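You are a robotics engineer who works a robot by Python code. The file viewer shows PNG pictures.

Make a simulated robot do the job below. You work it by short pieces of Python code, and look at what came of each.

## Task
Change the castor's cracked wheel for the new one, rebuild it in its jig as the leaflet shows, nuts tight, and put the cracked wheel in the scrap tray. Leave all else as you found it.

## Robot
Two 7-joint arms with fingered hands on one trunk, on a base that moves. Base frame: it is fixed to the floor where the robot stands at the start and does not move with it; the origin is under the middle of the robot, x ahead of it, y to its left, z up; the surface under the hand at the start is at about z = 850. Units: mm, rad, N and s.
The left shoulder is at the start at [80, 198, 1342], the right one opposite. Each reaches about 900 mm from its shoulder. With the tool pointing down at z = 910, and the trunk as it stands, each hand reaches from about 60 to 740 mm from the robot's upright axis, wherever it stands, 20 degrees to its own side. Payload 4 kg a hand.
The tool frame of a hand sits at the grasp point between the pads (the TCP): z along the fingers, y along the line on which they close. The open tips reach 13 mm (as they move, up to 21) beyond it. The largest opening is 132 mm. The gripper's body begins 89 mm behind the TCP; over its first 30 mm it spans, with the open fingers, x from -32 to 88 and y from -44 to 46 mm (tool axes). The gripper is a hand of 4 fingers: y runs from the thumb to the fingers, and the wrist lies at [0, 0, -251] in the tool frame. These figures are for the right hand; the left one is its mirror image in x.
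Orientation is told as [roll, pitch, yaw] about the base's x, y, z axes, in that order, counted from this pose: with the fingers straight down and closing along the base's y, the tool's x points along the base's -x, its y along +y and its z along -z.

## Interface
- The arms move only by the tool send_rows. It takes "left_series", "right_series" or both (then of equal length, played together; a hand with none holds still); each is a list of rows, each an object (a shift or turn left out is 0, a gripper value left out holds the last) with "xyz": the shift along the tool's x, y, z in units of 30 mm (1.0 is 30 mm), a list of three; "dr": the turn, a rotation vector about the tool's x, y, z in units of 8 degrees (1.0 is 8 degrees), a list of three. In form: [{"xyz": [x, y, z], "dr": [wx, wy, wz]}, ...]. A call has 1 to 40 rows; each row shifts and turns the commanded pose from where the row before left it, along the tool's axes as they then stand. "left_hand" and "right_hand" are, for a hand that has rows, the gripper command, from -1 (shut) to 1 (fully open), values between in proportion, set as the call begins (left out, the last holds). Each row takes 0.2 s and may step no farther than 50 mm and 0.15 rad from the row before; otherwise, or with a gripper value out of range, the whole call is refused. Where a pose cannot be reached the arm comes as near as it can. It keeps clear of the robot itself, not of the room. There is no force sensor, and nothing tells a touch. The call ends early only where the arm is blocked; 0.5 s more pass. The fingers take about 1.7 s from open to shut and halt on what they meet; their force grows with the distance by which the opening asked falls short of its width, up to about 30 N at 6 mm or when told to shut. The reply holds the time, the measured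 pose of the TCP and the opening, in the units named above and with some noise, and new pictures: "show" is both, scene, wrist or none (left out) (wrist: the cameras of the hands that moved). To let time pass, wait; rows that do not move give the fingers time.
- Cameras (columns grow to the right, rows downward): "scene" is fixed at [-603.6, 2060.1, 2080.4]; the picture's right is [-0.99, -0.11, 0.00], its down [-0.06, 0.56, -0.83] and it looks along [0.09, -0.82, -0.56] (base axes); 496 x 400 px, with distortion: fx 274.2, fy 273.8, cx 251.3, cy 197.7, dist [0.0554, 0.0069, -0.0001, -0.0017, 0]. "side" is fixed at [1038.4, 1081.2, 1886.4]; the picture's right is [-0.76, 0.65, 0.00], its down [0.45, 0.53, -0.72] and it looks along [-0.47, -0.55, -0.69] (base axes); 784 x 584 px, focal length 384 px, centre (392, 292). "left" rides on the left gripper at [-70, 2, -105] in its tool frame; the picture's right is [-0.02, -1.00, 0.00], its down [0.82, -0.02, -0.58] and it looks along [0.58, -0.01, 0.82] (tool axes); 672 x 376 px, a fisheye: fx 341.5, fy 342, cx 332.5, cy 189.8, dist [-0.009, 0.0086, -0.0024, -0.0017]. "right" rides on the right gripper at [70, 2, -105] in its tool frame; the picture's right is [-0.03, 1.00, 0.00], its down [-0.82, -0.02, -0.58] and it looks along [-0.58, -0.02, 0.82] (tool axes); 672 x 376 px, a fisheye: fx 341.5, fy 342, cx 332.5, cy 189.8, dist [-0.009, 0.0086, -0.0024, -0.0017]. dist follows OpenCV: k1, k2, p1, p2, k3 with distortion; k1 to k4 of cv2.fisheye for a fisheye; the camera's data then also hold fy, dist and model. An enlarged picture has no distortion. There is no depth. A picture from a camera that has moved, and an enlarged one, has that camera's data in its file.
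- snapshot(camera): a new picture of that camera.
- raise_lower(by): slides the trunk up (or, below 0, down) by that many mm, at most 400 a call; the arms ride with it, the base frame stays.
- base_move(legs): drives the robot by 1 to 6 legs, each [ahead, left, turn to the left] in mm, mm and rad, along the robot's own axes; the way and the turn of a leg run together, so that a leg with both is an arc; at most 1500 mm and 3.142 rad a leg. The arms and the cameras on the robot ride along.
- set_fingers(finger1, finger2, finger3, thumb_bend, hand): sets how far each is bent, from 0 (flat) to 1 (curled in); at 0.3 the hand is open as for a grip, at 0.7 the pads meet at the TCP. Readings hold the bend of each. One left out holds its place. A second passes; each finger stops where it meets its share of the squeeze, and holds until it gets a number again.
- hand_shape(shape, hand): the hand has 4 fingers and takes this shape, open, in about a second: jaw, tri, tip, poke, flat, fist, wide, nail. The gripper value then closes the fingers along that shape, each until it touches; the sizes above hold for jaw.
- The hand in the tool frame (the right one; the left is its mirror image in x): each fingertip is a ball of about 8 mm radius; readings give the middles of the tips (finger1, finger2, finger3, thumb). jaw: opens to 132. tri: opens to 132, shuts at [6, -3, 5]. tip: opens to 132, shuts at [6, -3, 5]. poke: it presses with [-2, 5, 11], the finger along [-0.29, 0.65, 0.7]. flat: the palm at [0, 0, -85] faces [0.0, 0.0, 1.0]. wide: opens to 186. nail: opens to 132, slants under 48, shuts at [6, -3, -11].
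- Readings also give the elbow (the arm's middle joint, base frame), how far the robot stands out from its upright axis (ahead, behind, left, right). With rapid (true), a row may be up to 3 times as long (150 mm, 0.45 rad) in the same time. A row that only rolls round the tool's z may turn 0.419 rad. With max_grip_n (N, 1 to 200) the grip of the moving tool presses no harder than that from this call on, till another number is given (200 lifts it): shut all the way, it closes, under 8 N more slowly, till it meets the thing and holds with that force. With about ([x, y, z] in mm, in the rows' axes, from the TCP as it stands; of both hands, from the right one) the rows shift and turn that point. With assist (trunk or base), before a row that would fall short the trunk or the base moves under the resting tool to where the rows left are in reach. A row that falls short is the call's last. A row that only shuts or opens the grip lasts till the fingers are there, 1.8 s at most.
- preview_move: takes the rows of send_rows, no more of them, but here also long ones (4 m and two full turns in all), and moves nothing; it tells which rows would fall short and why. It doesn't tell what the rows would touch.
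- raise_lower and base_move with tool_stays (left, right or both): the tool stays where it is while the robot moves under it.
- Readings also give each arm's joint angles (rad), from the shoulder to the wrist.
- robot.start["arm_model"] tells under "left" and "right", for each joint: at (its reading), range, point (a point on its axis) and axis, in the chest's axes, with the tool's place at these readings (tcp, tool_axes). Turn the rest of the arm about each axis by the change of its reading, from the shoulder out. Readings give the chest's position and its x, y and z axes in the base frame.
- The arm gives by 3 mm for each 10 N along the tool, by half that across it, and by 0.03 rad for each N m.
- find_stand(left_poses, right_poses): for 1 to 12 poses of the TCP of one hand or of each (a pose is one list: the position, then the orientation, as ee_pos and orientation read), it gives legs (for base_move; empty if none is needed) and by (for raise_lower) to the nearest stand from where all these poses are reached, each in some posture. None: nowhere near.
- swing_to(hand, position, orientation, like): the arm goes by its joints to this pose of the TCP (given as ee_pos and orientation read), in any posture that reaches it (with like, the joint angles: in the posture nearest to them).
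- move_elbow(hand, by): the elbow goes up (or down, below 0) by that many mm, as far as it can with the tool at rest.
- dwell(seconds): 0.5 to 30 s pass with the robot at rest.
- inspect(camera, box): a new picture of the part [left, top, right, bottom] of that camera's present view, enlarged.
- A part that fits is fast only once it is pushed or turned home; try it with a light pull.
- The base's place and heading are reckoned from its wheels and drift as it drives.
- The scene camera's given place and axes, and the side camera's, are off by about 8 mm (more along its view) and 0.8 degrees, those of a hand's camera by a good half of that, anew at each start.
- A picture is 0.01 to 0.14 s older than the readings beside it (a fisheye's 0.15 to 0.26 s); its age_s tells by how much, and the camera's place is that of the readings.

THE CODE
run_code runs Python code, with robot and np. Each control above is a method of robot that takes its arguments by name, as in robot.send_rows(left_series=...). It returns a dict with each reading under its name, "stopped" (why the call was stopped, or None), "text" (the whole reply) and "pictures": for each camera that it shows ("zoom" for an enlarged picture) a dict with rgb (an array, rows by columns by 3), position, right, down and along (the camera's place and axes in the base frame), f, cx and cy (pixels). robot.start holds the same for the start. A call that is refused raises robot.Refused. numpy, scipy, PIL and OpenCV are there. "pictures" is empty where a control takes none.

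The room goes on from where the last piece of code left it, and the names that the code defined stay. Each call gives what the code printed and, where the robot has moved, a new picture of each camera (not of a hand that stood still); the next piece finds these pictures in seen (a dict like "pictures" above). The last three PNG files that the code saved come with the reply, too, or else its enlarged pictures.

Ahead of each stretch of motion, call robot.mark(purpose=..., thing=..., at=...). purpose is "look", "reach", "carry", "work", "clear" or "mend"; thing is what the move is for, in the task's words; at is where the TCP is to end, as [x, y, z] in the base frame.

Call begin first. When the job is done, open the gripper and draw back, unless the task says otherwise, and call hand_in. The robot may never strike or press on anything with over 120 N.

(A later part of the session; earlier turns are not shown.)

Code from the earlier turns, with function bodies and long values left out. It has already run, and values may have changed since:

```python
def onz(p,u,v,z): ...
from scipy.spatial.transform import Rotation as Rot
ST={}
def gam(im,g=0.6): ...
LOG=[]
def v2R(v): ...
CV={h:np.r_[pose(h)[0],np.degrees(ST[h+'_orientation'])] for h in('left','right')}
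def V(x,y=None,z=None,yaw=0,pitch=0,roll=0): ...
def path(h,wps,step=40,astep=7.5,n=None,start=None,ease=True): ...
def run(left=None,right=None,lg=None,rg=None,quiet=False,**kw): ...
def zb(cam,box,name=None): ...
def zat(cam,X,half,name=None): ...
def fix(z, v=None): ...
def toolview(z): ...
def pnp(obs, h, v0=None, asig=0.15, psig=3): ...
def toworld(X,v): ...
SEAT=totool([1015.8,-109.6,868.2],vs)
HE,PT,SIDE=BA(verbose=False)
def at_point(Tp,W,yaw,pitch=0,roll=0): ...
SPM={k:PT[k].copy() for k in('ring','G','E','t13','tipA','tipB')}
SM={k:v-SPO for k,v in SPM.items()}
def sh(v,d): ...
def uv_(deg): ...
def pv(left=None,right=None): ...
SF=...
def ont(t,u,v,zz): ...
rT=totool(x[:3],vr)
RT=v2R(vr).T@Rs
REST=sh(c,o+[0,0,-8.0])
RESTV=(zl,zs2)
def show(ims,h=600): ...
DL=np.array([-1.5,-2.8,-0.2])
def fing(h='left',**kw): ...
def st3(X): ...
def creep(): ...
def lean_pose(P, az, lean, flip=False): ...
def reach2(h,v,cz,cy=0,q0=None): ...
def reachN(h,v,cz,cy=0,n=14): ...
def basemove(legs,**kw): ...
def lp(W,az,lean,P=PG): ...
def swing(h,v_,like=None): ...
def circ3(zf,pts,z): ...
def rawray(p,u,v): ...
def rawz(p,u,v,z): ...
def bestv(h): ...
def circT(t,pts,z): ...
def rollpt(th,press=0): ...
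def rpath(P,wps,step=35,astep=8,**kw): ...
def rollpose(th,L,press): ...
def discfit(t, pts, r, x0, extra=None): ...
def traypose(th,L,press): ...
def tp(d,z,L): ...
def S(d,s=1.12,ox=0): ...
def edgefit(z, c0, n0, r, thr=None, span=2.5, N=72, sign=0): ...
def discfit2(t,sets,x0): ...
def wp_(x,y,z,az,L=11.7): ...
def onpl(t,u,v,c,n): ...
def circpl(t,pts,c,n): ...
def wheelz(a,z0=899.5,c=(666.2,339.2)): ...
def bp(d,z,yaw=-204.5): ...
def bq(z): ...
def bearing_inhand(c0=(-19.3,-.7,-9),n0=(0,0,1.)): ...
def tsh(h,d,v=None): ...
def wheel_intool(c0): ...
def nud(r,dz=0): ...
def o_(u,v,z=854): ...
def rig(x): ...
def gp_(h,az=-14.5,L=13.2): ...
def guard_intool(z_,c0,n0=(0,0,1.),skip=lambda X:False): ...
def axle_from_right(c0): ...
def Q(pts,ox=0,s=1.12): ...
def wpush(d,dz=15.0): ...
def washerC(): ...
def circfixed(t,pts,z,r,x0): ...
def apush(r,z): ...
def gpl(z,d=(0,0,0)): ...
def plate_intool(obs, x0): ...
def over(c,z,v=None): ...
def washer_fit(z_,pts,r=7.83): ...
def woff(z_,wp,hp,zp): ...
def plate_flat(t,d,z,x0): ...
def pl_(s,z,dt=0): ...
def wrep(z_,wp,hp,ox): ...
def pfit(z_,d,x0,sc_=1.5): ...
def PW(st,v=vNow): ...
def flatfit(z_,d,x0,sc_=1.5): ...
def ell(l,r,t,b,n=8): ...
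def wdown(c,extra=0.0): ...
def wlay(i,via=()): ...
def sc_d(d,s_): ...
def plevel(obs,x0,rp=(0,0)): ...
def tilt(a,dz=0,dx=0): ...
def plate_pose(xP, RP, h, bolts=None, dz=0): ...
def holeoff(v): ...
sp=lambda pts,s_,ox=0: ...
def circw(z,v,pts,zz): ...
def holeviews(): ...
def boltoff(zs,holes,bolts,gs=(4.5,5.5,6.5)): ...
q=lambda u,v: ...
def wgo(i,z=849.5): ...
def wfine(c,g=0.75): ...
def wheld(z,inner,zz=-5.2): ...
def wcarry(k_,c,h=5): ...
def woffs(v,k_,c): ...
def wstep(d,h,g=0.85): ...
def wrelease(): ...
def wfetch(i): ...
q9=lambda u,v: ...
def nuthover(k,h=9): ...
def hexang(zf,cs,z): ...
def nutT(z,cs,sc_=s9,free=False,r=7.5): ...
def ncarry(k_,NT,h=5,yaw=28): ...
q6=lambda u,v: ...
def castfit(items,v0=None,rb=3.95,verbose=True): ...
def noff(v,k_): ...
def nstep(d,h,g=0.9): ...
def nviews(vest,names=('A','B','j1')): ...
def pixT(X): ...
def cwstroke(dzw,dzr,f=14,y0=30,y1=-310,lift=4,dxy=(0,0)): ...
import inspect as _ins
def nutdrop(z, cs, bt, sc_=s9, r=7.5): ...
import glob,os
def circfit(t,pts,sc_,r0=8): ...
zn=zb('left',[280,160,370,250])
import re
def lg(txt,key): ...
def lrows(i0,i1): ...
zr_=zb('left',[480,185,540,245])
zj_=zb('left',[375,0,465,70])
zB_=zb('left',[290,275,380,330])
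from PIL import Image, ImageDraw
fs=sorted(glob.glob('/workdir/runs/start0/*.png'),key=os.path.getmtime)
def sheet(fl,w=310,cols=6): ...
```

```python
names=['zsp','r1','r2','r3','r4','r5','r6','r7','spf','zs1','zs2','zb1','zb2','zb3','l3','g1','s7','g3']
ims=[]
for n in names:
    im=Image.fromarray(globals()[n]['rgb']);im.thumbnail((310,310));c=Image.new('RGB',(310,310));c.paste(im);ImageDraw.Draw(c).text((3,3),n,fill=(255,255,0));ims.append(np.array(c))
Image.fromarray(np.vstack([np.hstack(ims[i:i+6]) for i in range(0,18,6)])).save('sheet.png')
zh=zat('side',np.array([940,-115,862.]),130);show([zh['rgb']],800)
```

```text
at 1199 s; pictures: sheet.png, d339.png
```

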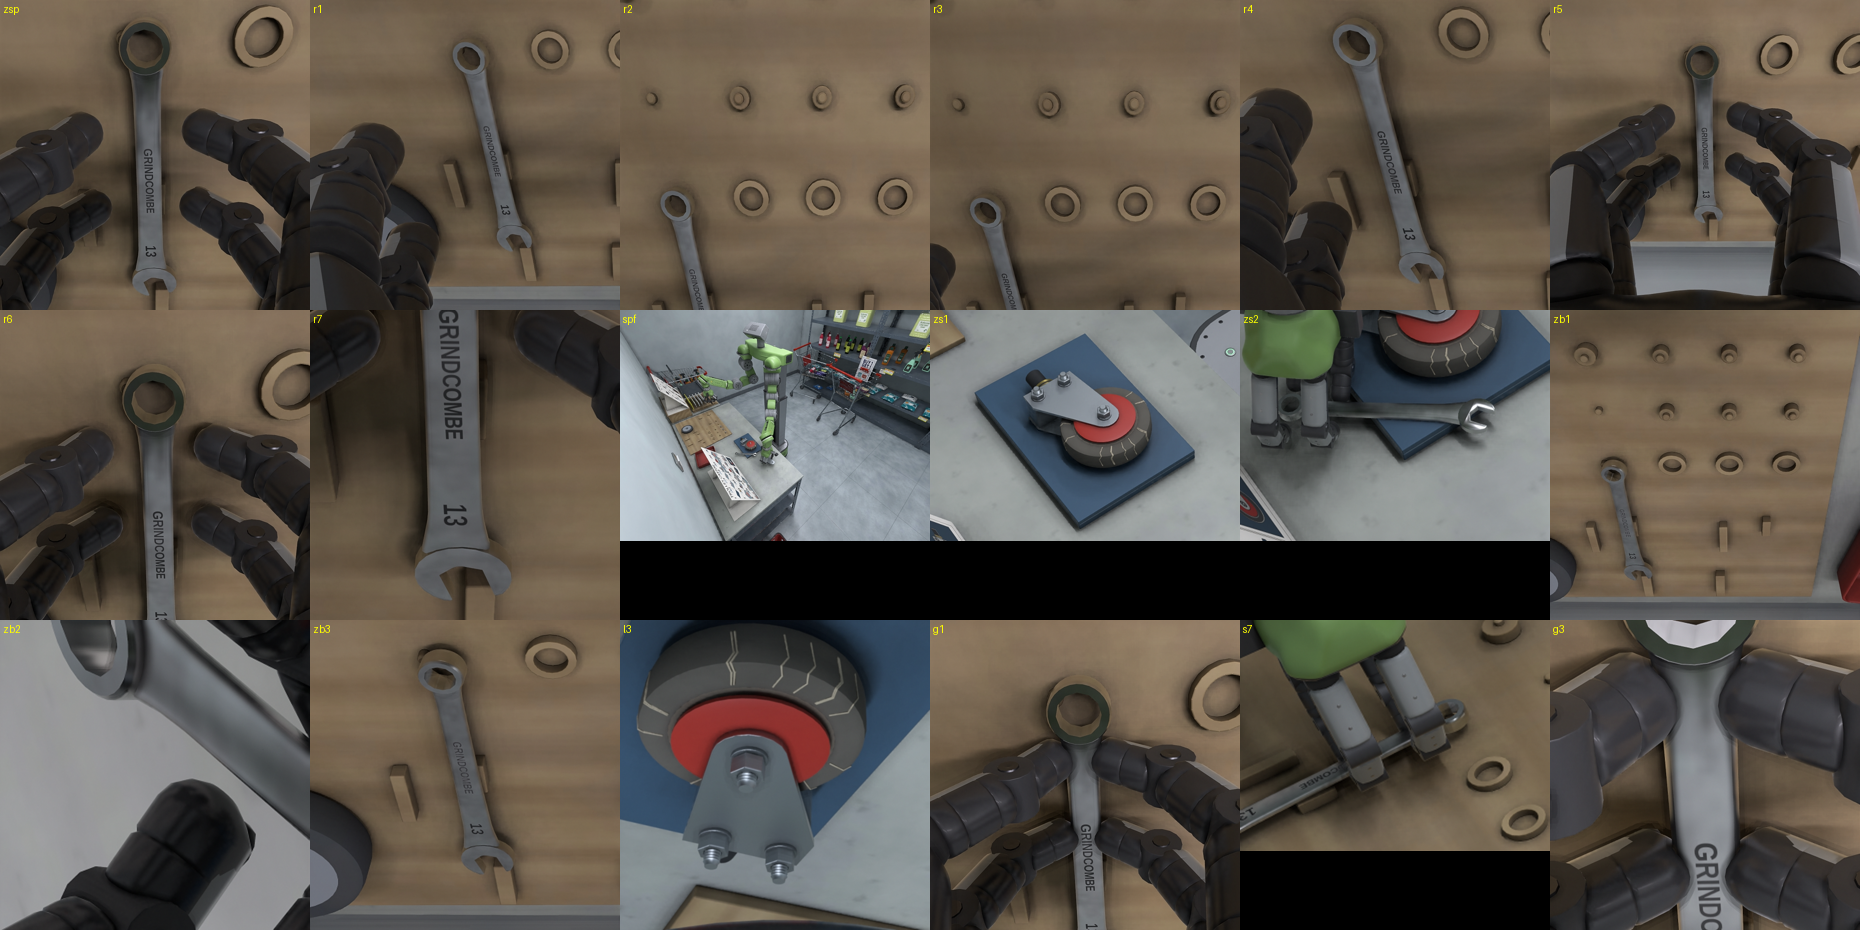

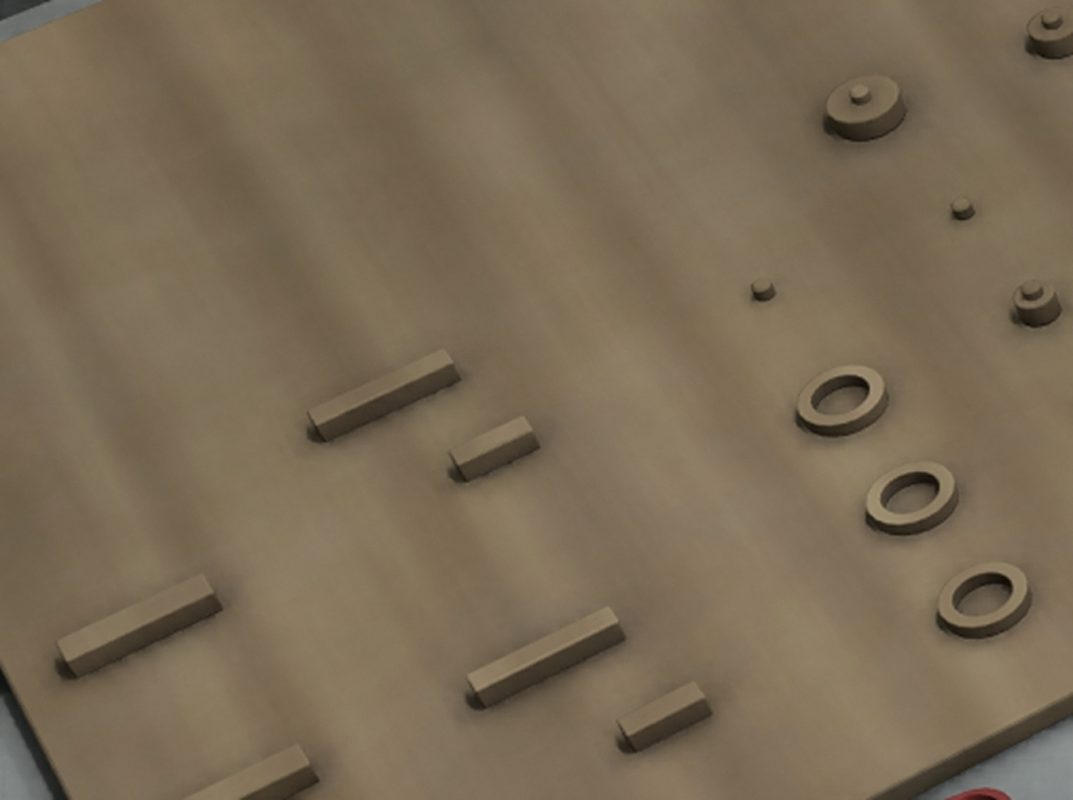

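```python
print('RT',Rot.from_matrix(RT).as_euler('xyz',degrees=True).round(1),'DL',DL)
f5=lambda u,v:(u*672/500,v*672/500)
print(zr_['rgb'].shape,zj_['rgb'].shape,zB_['rgb'].shape)
def sc_of(z,h): return h/z['rgb'].shape[0]
sB=sc_of(zB_,500)
vv=pnp([(zn,{'A':(502/1.5,630/1.5)}),(zB_,{'B':((1146-1000)/sB,297/sB),'C':((1467-1000)/sB,338/sB)})],'left',v0=np.r_[CV['left'][:3]+[0.8,0,3.5],CV['left'][3:]+[-0.2,0.15,0.4]])
sr=sc_of(zr_,500);sj=sc_of(zj_,500)
ring=onz(fix(zr_,vv),306/sr,237/sr,872.3);cA=onz(fix(zj_,vv),(793-500)/sj,105/sj,871.6);cB=onz(fix(zj_,vv),(647-500)/sj,166/sj,871.6)
print(ring.round(1),cA.round(1),cB.round(1));m_=(cA+cB)/2-ring;print('len',np.linalg.norm(m_[:2]).round(1),'dir',np.degrees(np.arctan2(m_[1],m_[0])).round(1),'model',np.linalg.norm((SF['cA']+SF['cB'])[:2]/2).round(1))
print('REST ring',toworld(rT,sh(REST,[-1.5,-2.8,-0.4])).round(1))
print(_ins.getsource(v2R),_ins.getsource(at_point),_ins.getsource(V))
```

```text
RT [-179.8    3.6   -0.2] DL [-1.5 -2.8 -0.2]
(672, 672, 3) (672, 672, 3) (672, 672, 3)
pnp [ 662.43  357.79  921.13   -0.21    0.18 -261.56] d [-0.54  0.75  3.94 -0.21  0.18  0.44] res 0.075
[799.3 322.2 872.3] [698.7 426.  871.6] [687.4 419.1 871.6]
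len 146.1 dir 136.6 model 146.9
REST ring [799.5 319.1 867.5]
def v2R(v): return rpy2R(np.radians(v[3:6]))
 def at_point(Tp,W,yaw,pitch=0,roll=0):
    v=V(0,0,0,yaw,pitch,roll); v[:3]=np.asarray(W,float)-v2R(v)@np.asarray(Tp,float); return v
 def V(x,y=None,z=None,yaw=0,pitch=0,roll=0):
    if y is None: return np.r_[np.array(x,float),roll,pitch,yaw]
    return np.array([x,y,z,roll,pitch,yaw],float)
at 1199 s; pictures: none, as the robot has not moved
```

```python
RG=np.array([799.3,321.7,868.0]);PR=np.array([-18,0,5.3]);US=uv_(136);DS=np.array([-0.3,0.3,3.0])
def fp(s_,z_,yaw=-224,pitch=0): return at_point(PR,np.r_[RG[:2]+s_*US[:2],z_]-DS,yaw,pitch)
hv=fp(0,884)
c=CV['left'].copy()
p=path('left',[sh(c,[6,-1,14])+[0,0,0,0,0,2],V(750,330,925,-238),sh(hv,[-6,2,12]),hv],step=32)
up=[(2,890),(19,938),(55,982),(105,1011),(165,1021)]
pall=p+path('left',[fp(0,868)]+[fp(*a) for a in up],start=hv,step=45)
print(len(pall));ok=pv(left=pall)
if ok:
    robot.mark(purpose='reach',thing='spanner by its ring',at=list(hv[:3].round(1)))
    run(left=p[:2],max_grip_n=14,quiet=True) if False else None
    fing('left',finger1=.58,finger2=.625,finger3=.625,thumb_bend=.58)
    run(left=p+[hv,hv],max_grip_n=14)
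    zr_=zb('left',[270,75,380,185]);s_=robot.snapshot(camera='left')['pictures']['left'];zs_=zat('side',RG+[0,0,10],45)
    show([zr_['rgb'],zs_['rgb']],800)
```

```text
15
every row is in reach
  1200.1 left [[-17.3, 85.0, 1.2], [18.3, 20.5, 4.9], [18.6, -21.2, 5.3], [-17.6, -69.3, 8.0]] err [ 0.8 -0.7  3.6 -0.2  0.1  0.4]
1202.6 l cmd [ 812.5  308.9  886.3    0.     0.  -224. ] err [ 0.45 -0.4   4.   -0.17 -0.11  0.31] camerr [ 0.25  0.25  2.95 -0.13 -0.21  0.33] w 65.6 q [0.23, 0.281, 0.929, 0.637, 0.864, -2.337, -1.691] chestz 1281.9
at 1203 s; pictures: scene, left, side, d340.png
```

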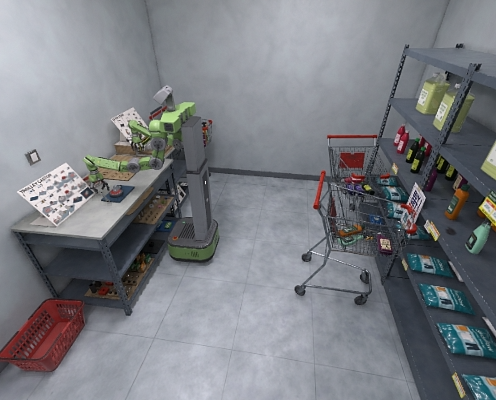

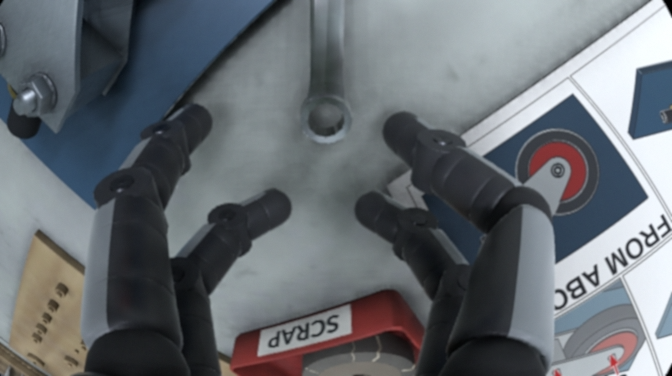

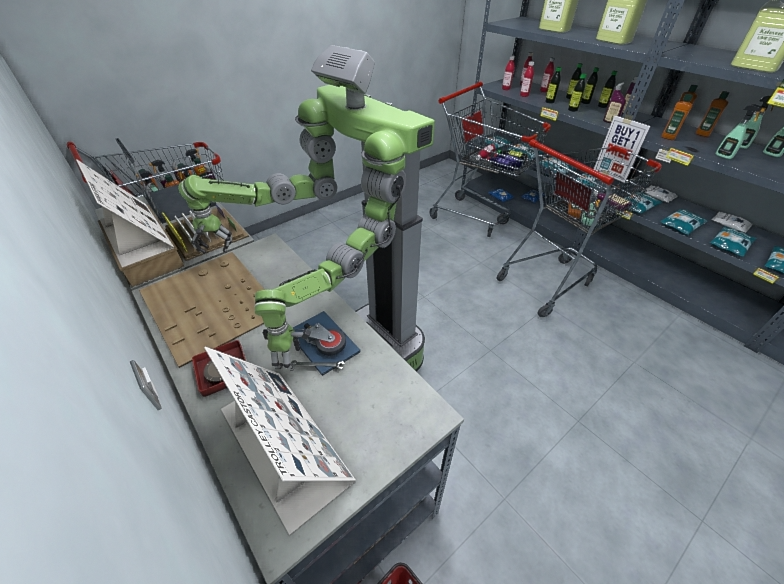

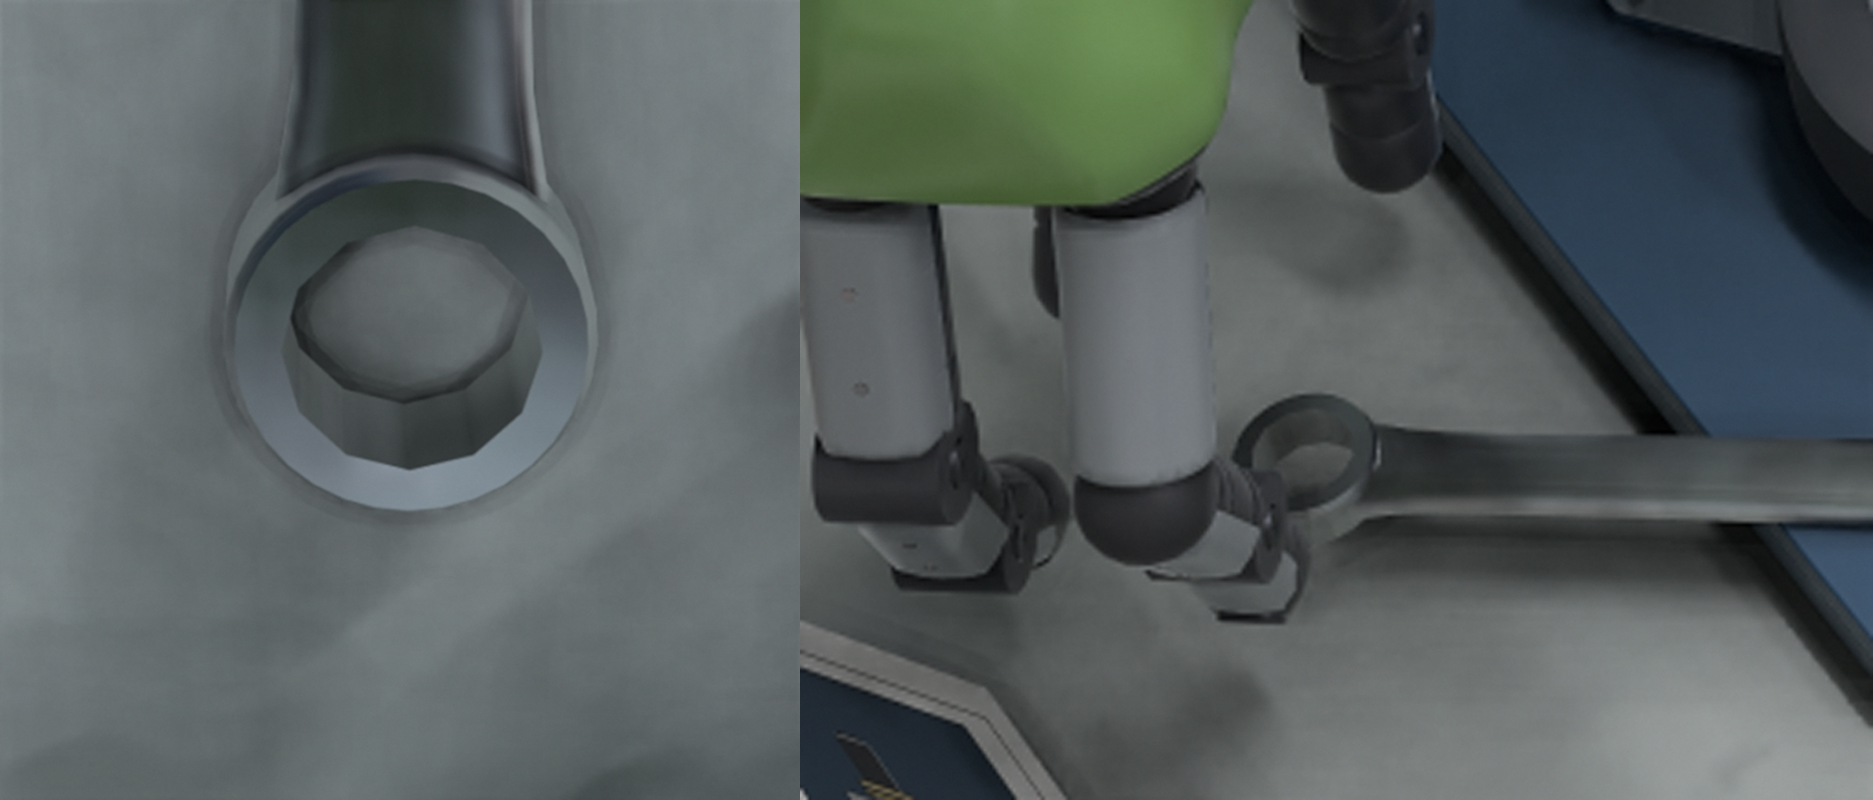

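```python
s8=800/672;t=toolview(zr_)
inn=[(415,225),(541,349),(410,470),(283,347),(478,241),(526,287),(526,410),(474,455),(346,453),(299,408),(301,285),(351,240)]
for z_ in (16,17.6,19):
    P=np.array([ont(t,u/s8,v/s8,z_) for u,v in inn]);print(z_,P.mean(0).round(2),np.linalg.norm(P-P.mean(0),axis=1).mean().round(2), (np.linalg.norm(ont(t,235/s8,349/s8,z_)-ont(t,588/s8,349/s8,z_))/2).round(2))
h1_=ont(t,300/s8,5/s8,20);h2_=ont(t,532/s8,5/s8,20);print(h1_,h2_)
zc=zb('left',[10,75,60,125]);show([zc['rgb']],500)
print(ST['left_fingertips'],ST['left_bend'])
t0=toolview(RESTV[0]);print(RESTV[0]['rgb'].shape)
s0_=600/672
for z_ in (0,1.8,3.6): print(z_,ont(t0,320/s0_,131/s0_,z_).round(2),(np.linalg.norm(ont(t0,272/s0_,131/s0_,z_)-ont(t0,368/s0_,131/s0_,z_))/2).round(2))
```

```text
16 [-17.55  -1.16  16.  ] 7.32 9.89
17.6 [-16.85  -1.15  17.6 ] 7.41 10.01
19 [-16.23  -1.13  19.  ] 7.49 10.13
[-35.171   5.184  20.   ] [-35.53   -7.112  20.   ]
[[-18.5, 50.7, 11.0], [18.3, 20.5, 4.9], [18.6, -21.2, 5.3], [-18.1, -30.3, 5.2]] [0.43, 0.62, 0.62, 0.57]
(672, 672, 3)
0 [-19.11  -2.06   0.  ] 9.75
1.8 [-18.22  -2.05   1.8 ] 9.91
3.6 [-17.33  -2.04   3.6 ] 10.08
at 1203 s; pictures: d341.png
```

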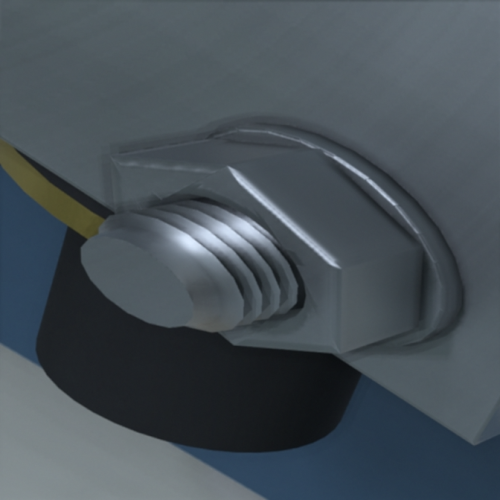

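```python
fing('left',finger1=.61,thumb_bend=.6)
if ST['left_fingertips'][0][1]>27: fing('left',finger1=.61)
v0=CV['left'].copy();d=v2R(v0)@np.array([1.1,0,16.3]);v=sh(v0,d);m=(v0+v)/2;m[:2]=v[:2]
robot.mark(purpose='reach',thing='spanner by its ring',at=list(v[:3].round(1)))
run(left=[m,v,v,v])
zr_=zb('left',[245,60,405,200]);zs_=zat('side',RG+[0,0,5],35)
show([zr_['rgb'],zs_['rgb']],800);print(ST['left_fingertips'])
```

```text
1203.9 left [[-17.9, 32.9, 10.8], [18.3, 20.5, 4.9], [18.6, -21.2, 5.3], [-18.7, -25.8, 5.6]] err [ 0.4 -0.3  4.2 -0.2 -0.1  0.3]
  1205.2 left [[-18.3, 23.7, 5.0], [18.3, 20.5, 4.9], [18.6, -21.2, 5.3], [-18.7, -25.8, 5.6]] err [ 0.4 -0.3  4.2 -0.2 -0.1  0.3]
1206.2 l cmd [ 813.3  308.1  870.     0.     0.  -224. ] err [ 0.76  0.77  4.3  -0.23 -0.11  0.31] camerr [ 2.58  1.97  3.83 -0.22 -0.14  0.35] w 32.7 q [0.229, 0.293, 0.876, 0.648, 0.827, -2.281, -1.728] chestz 1281.9
[[-18.2, 23.6, 5.5], [18.3, 20.5, 4.9], [18.6, -21.2, 5.3], [-18.7, -25.8, 5.6]]
at 1206 s; pictures: scene, left, side, d342.png
```

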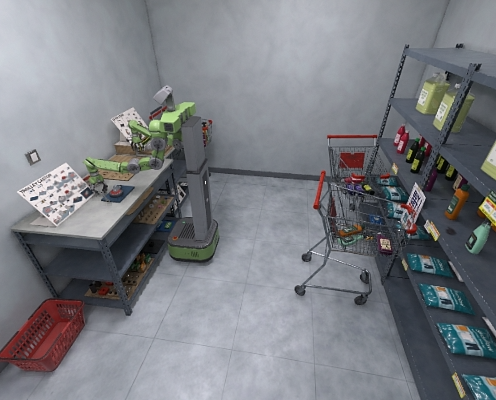

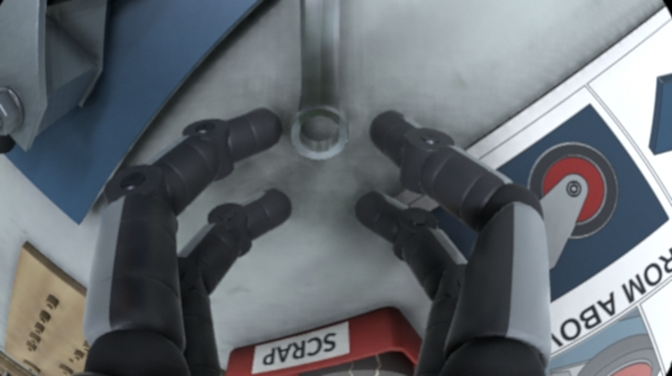

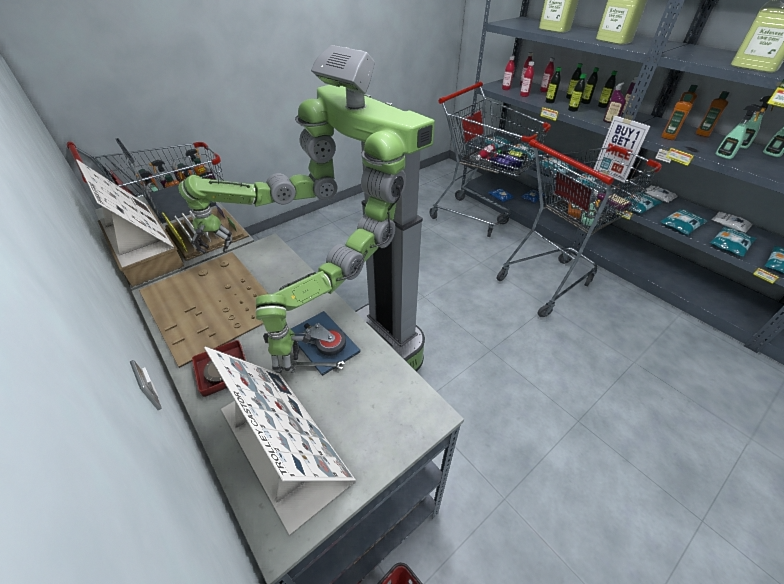

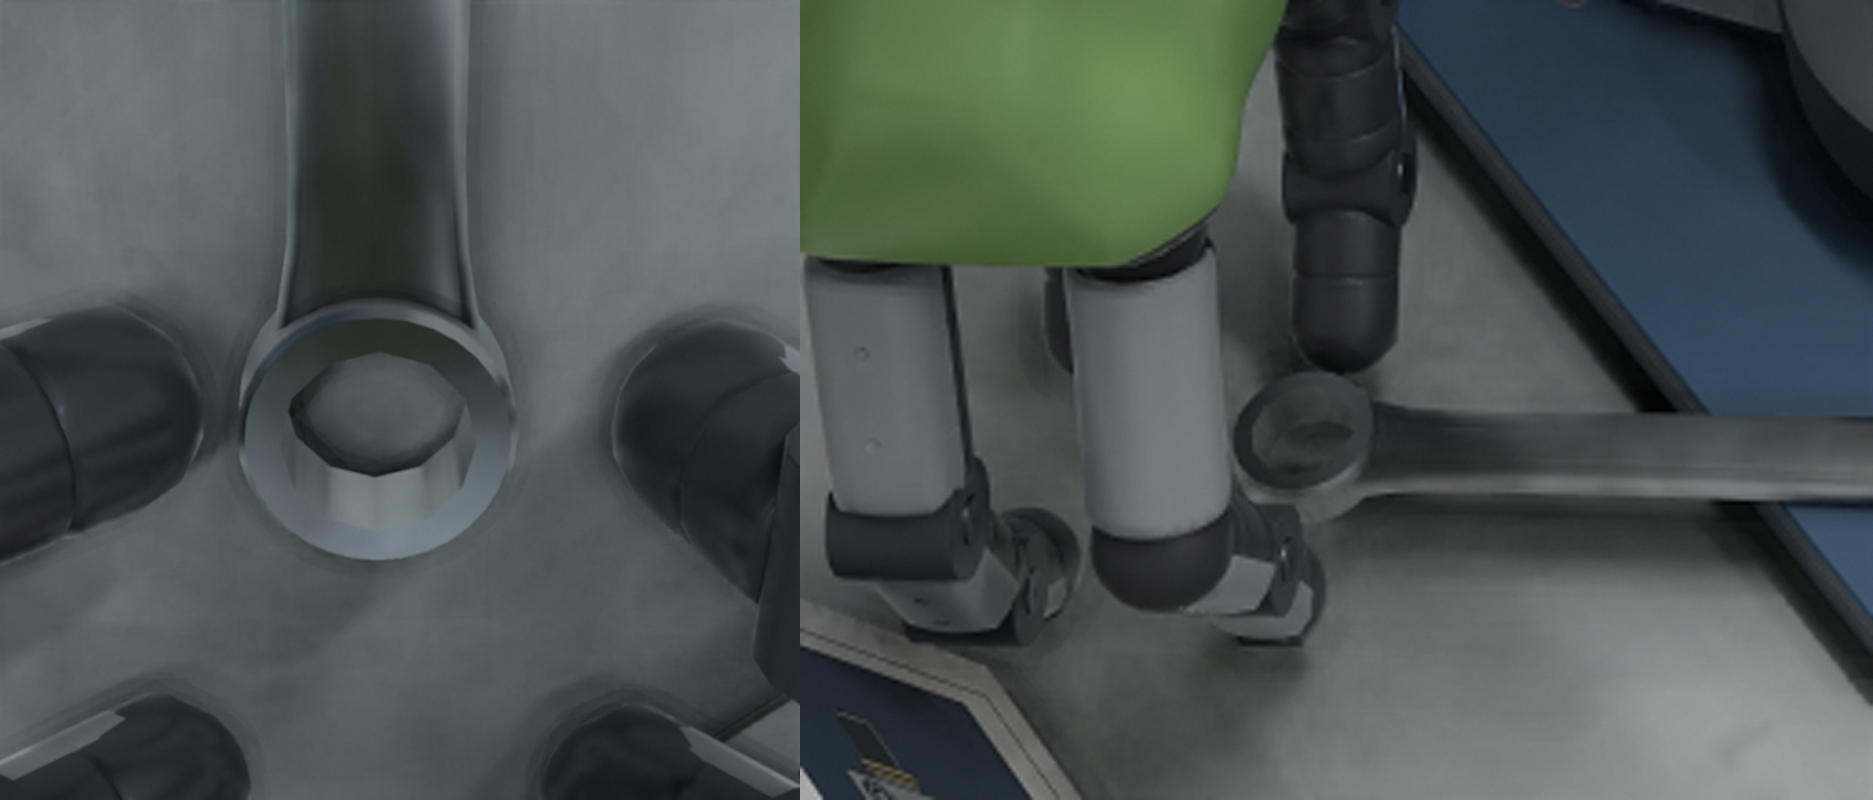

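```python
t=toolview(zr_);s8=800/zr_['rgb'].shape[0]
for z_ in (0,1.2,2.5):
    L_=ont(t,246/s8,441/s8,z_);R_=ont(t,510/s8,441/s8,z_);T_=ont(t,379/s8,315/s8,z_);B_=ont(t,377/s8,560/s8,z_)
    print(z_,((T_+B_)/2).round(2),((L_+R_)/2).round(2),(np.linalg.norm(L_-R_)/2).round(2),(np.linalg.norm(T_-B_)/2).round(2))
# pads in the picture
for n,uv in (('f1',(112,400)),('th',(712,418))):
    for z_ in (5.3,): print(n,ont(t,uv[0]/s8,uv[1]/s8,z_).round(1))
zs2_=zat('side',RG+[0,0,2],22);show([gam(zs2_['rgb'],.7)],900)
```

```text
0 [-19.12   0.95   0.  ] [-19.33   0.95   0.  ] 9.79 9.98
1.2 [-18.53   0.99   1.2 ] [-18.74   0.99   1.2 ] 9.9 10.1
2.5 [-17.89   1.03   2.5 ] [-18.1    1.03   2.5 ] 10.02 10.22
f1 [-19.6  21.5   5.3]
th [-19.4 -24.6   5.3]
at 1206 s; pictures: d343.png
```

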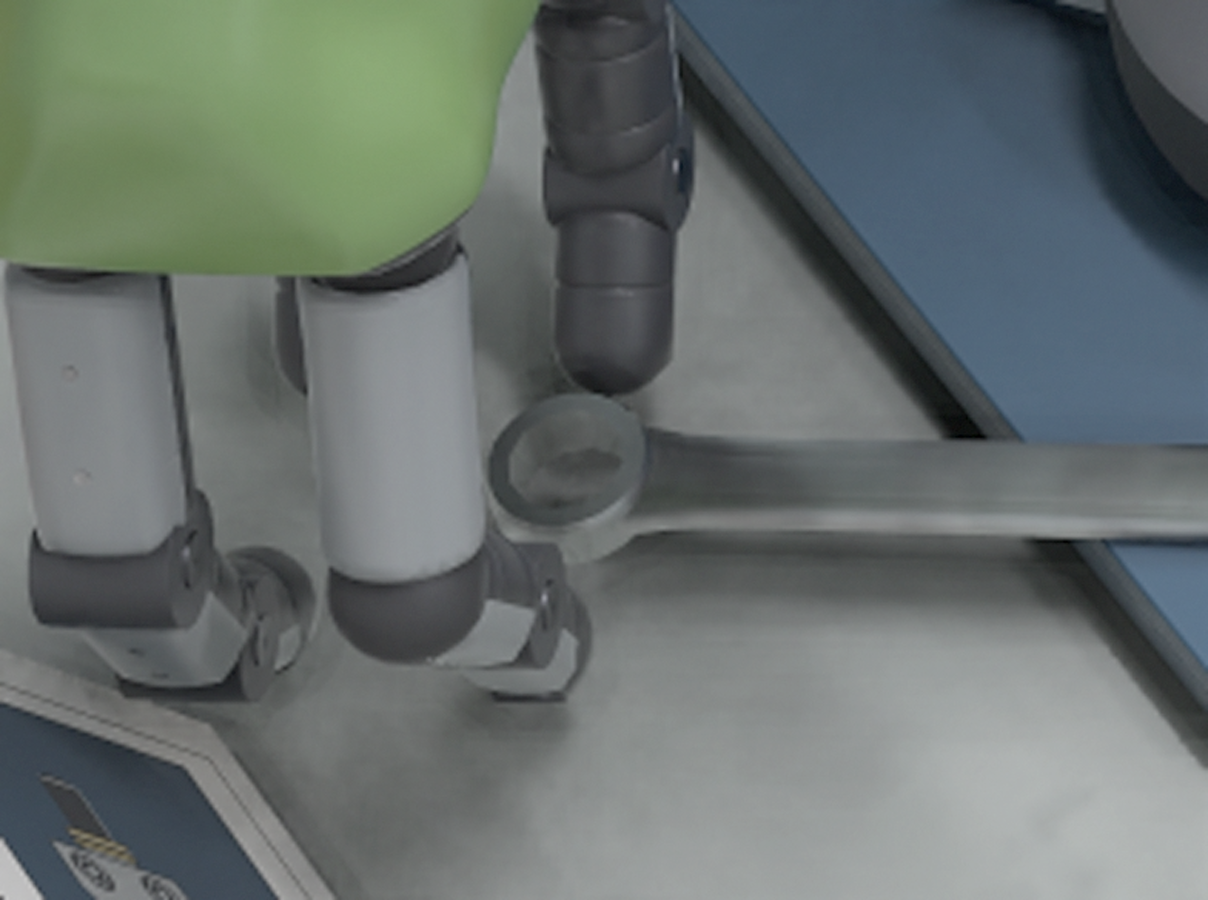

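```python
v0=CV['left'].copy();d=v2R(v0)@np.array([1.0,1.6,2.4]);v=sh(v0,d)
run(left=[v,v,v])
zr_=zb('left',[245,60,405,200]);zs2_=zat('side',RG+[0,0,2],22)
show([zr_['rgb'],gam(zs2_['rgb'],.7)],800);print(ST['left_fingertips'])
```

```text
1206.9 l cmd [ 812.9  306.3  867.6    0.     0.  -224. ] err [-0.05  0.21  4.5  -0.23  0.    0.31] camerr [ 1.8   1.5   5.96 -0.15 -0.12  0.46] w 32.7 q [0.227, 0.281, 0.881, 0.654, 0.826, -2.279, -1.728] chestz 1281.9
[[-18.2, 23.6, 5.5], [18.3, 20.5, 4.9], [18.6, -21.2, 5.3], [-18.7, -25.8, 5.6]]
at 1207 s; pictures: scene, side, d344.png
```

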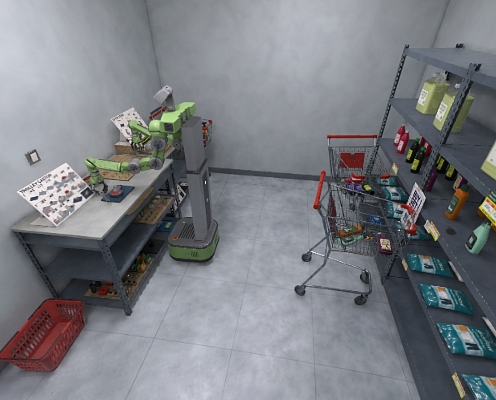

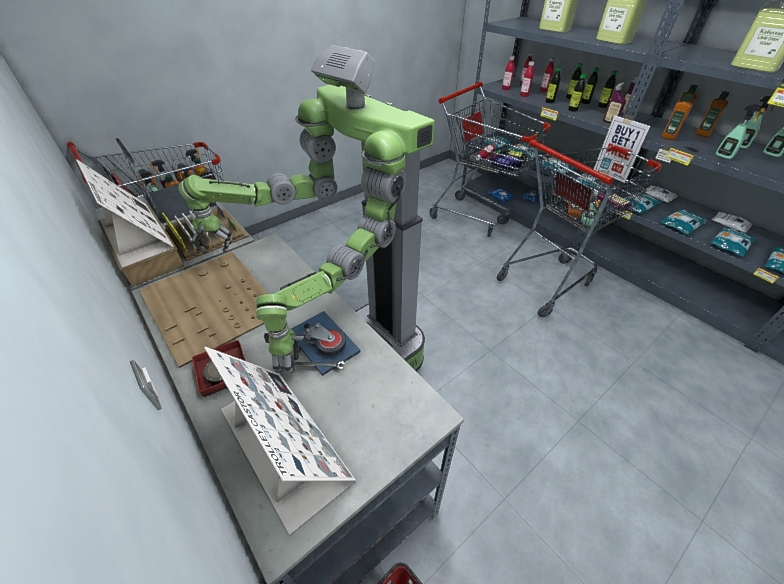

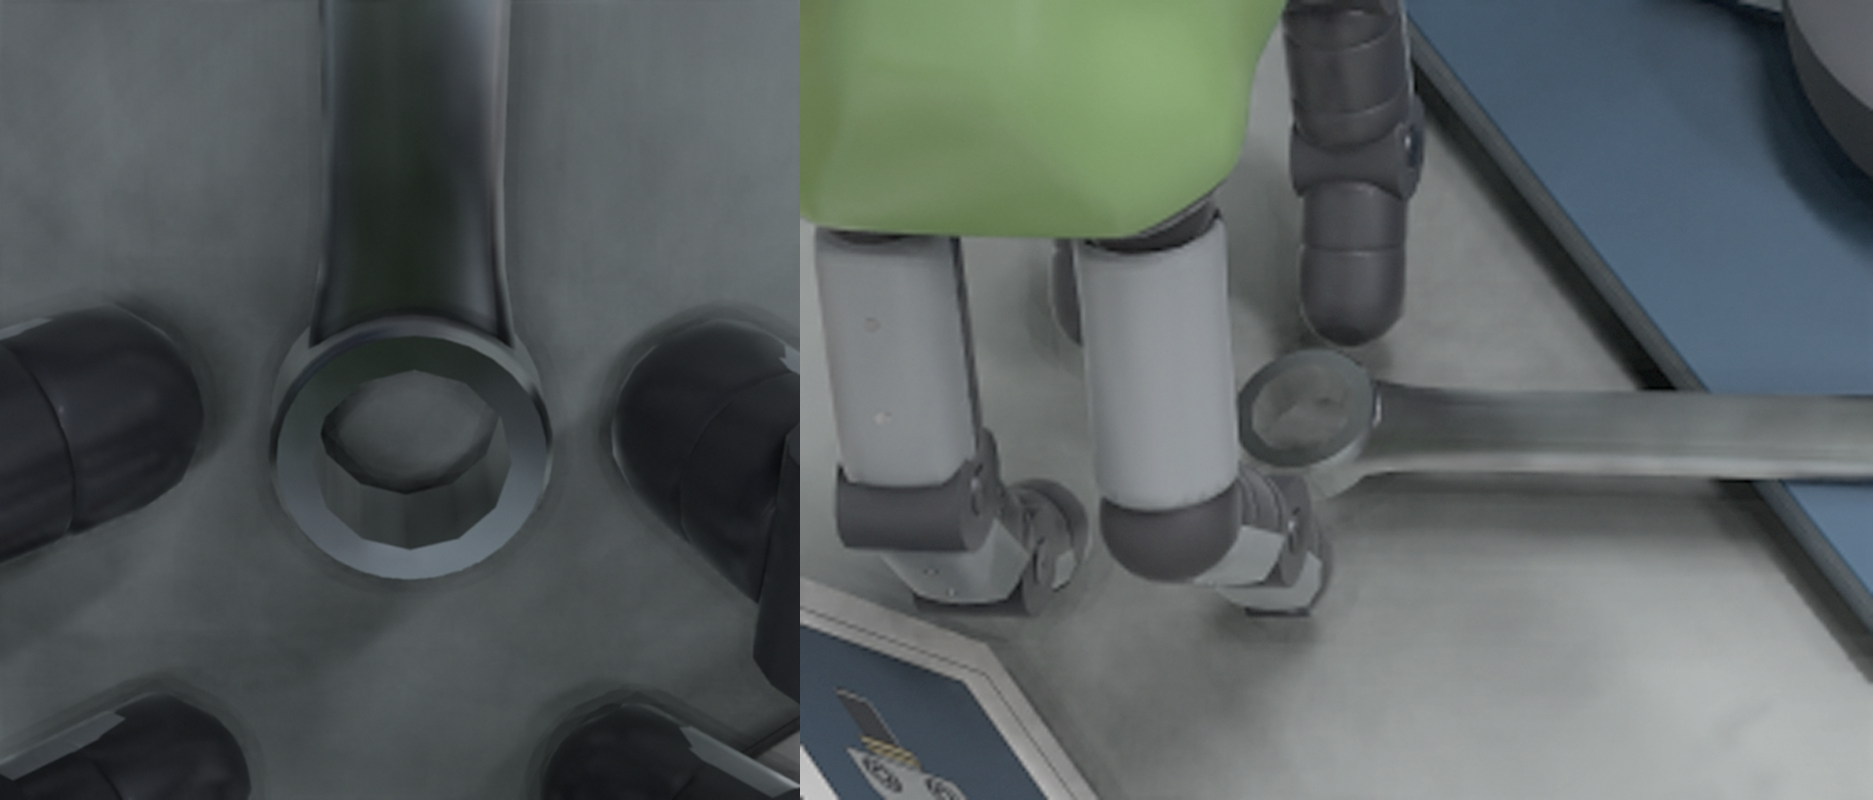

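```python
fing('left',finger1=.72,thumb_bend=.665)
zr_=zb('left',[245,60,405,200]);zs2_=zat('side',RG+[0,0,2],22)
show([zr_['rgb'],gam(zs2_['rgb'],.7)],800);print(ST['left_fingertips'],ST['left_bend'])
```

```text
1208.2 left [[-18.7, 15.4, 5.7], [18.3, 20.5, 4.9], [18.6, -21.2, 5.3], [-17.7, -14.4, 5.5]] err [-0.   0.3  4.5 -0.2 -0.1  0.3]
[[-18.7, 15.4, 5.7], [18.3, 20.5, 4.9], [18.6, -21.2, 5.3], [-17.7, -14.4, 5.5]] [0.65, 0.62, 0.62, 0.67]
at 1208 s; pictures: scene, left, side, d345.png
```

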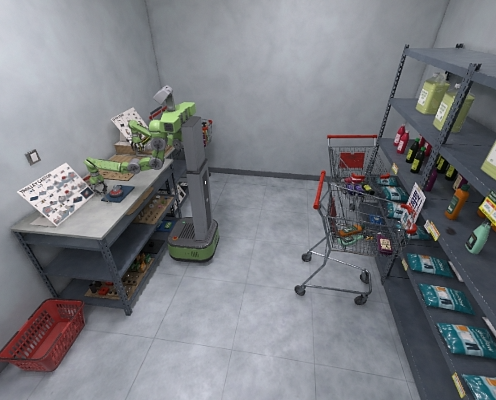

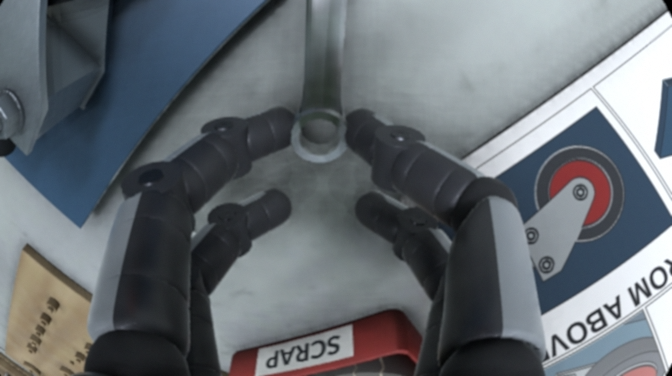

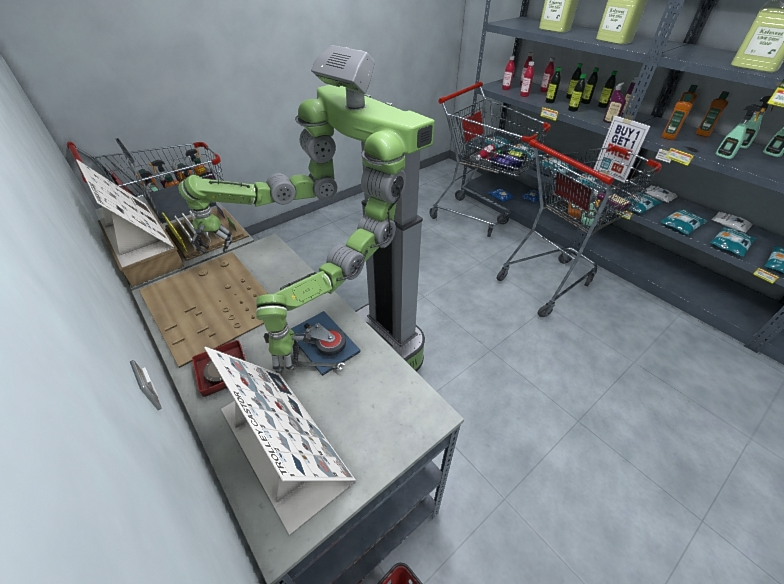

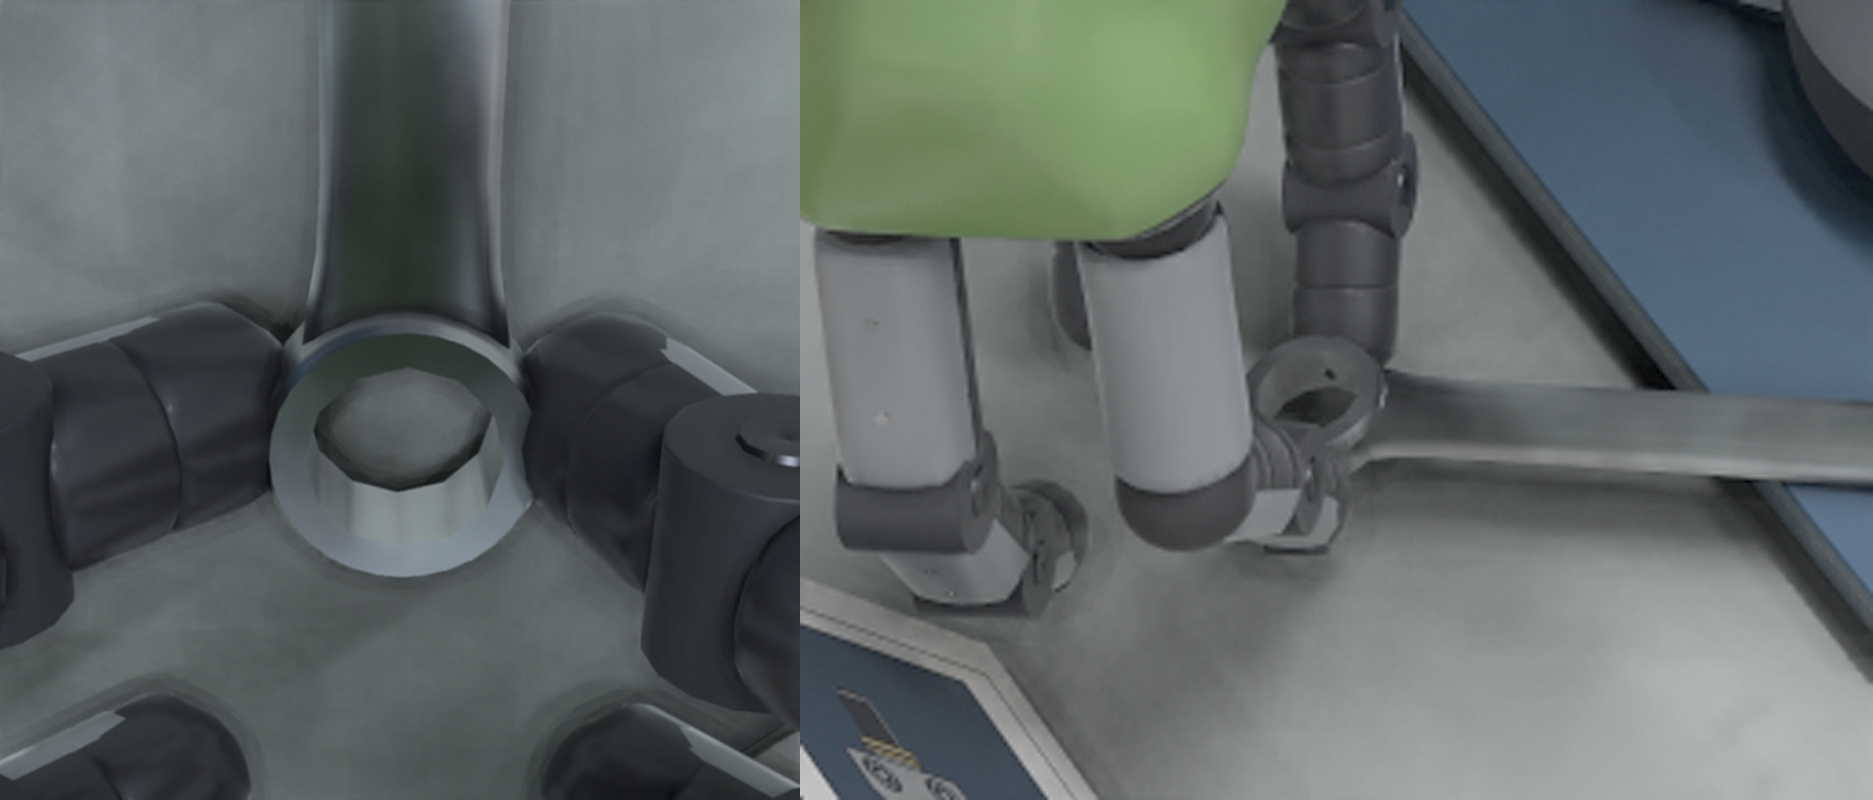

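```python
PR=np.array([-18.2,0.5,5.6]);W0=toworld(PR,CV['left']);print(W0)
def fp(s_,z_,yaw=-224,pitch=0): return at_point(PR,W0+np.r_[s_*US[:2],z_-868],yaw,pitch)
robot.mark(purpose='carry',thing='spanner, turning it lettering-up',at=list(fp(165,1021)[:3].round(1)))
p=path('left',[fp(2,890),fp(19,938),fp(40,967)],step=20)
run(left=p+[p[-1]])
zr_=zb('left',[245,40,405,200]);zs2_=zat('side',np.array([735,385,910.]),100)
show([zr_['rgb'],gam(zs2_['rgb'],.7)],800);print(ST['left_fingertips'])
```

```text
[799.508 318.57  862.   ]
1210.5 l cmd [ 784.2  334.1  966.6    0.     0.  -224. ] err [-0.77  2.93  5.5  -0.17  0.    0.31] camerr [ 0.25  3.46  3.37 -0.15 -0.11  0.42] w 15.2 q [0.297, 0.209, 1.26, 0.513, 1.068, -2.606, -1.557] chestz 1281.9
[[-17.8, 17.3, 6.5], [18.3, 20.5, 4.9], [18.6, -21.2, 5.3], [-17.7, -13.2, 5.1]]
at 1211 s; pictures: scene, left, side, d346.png
```

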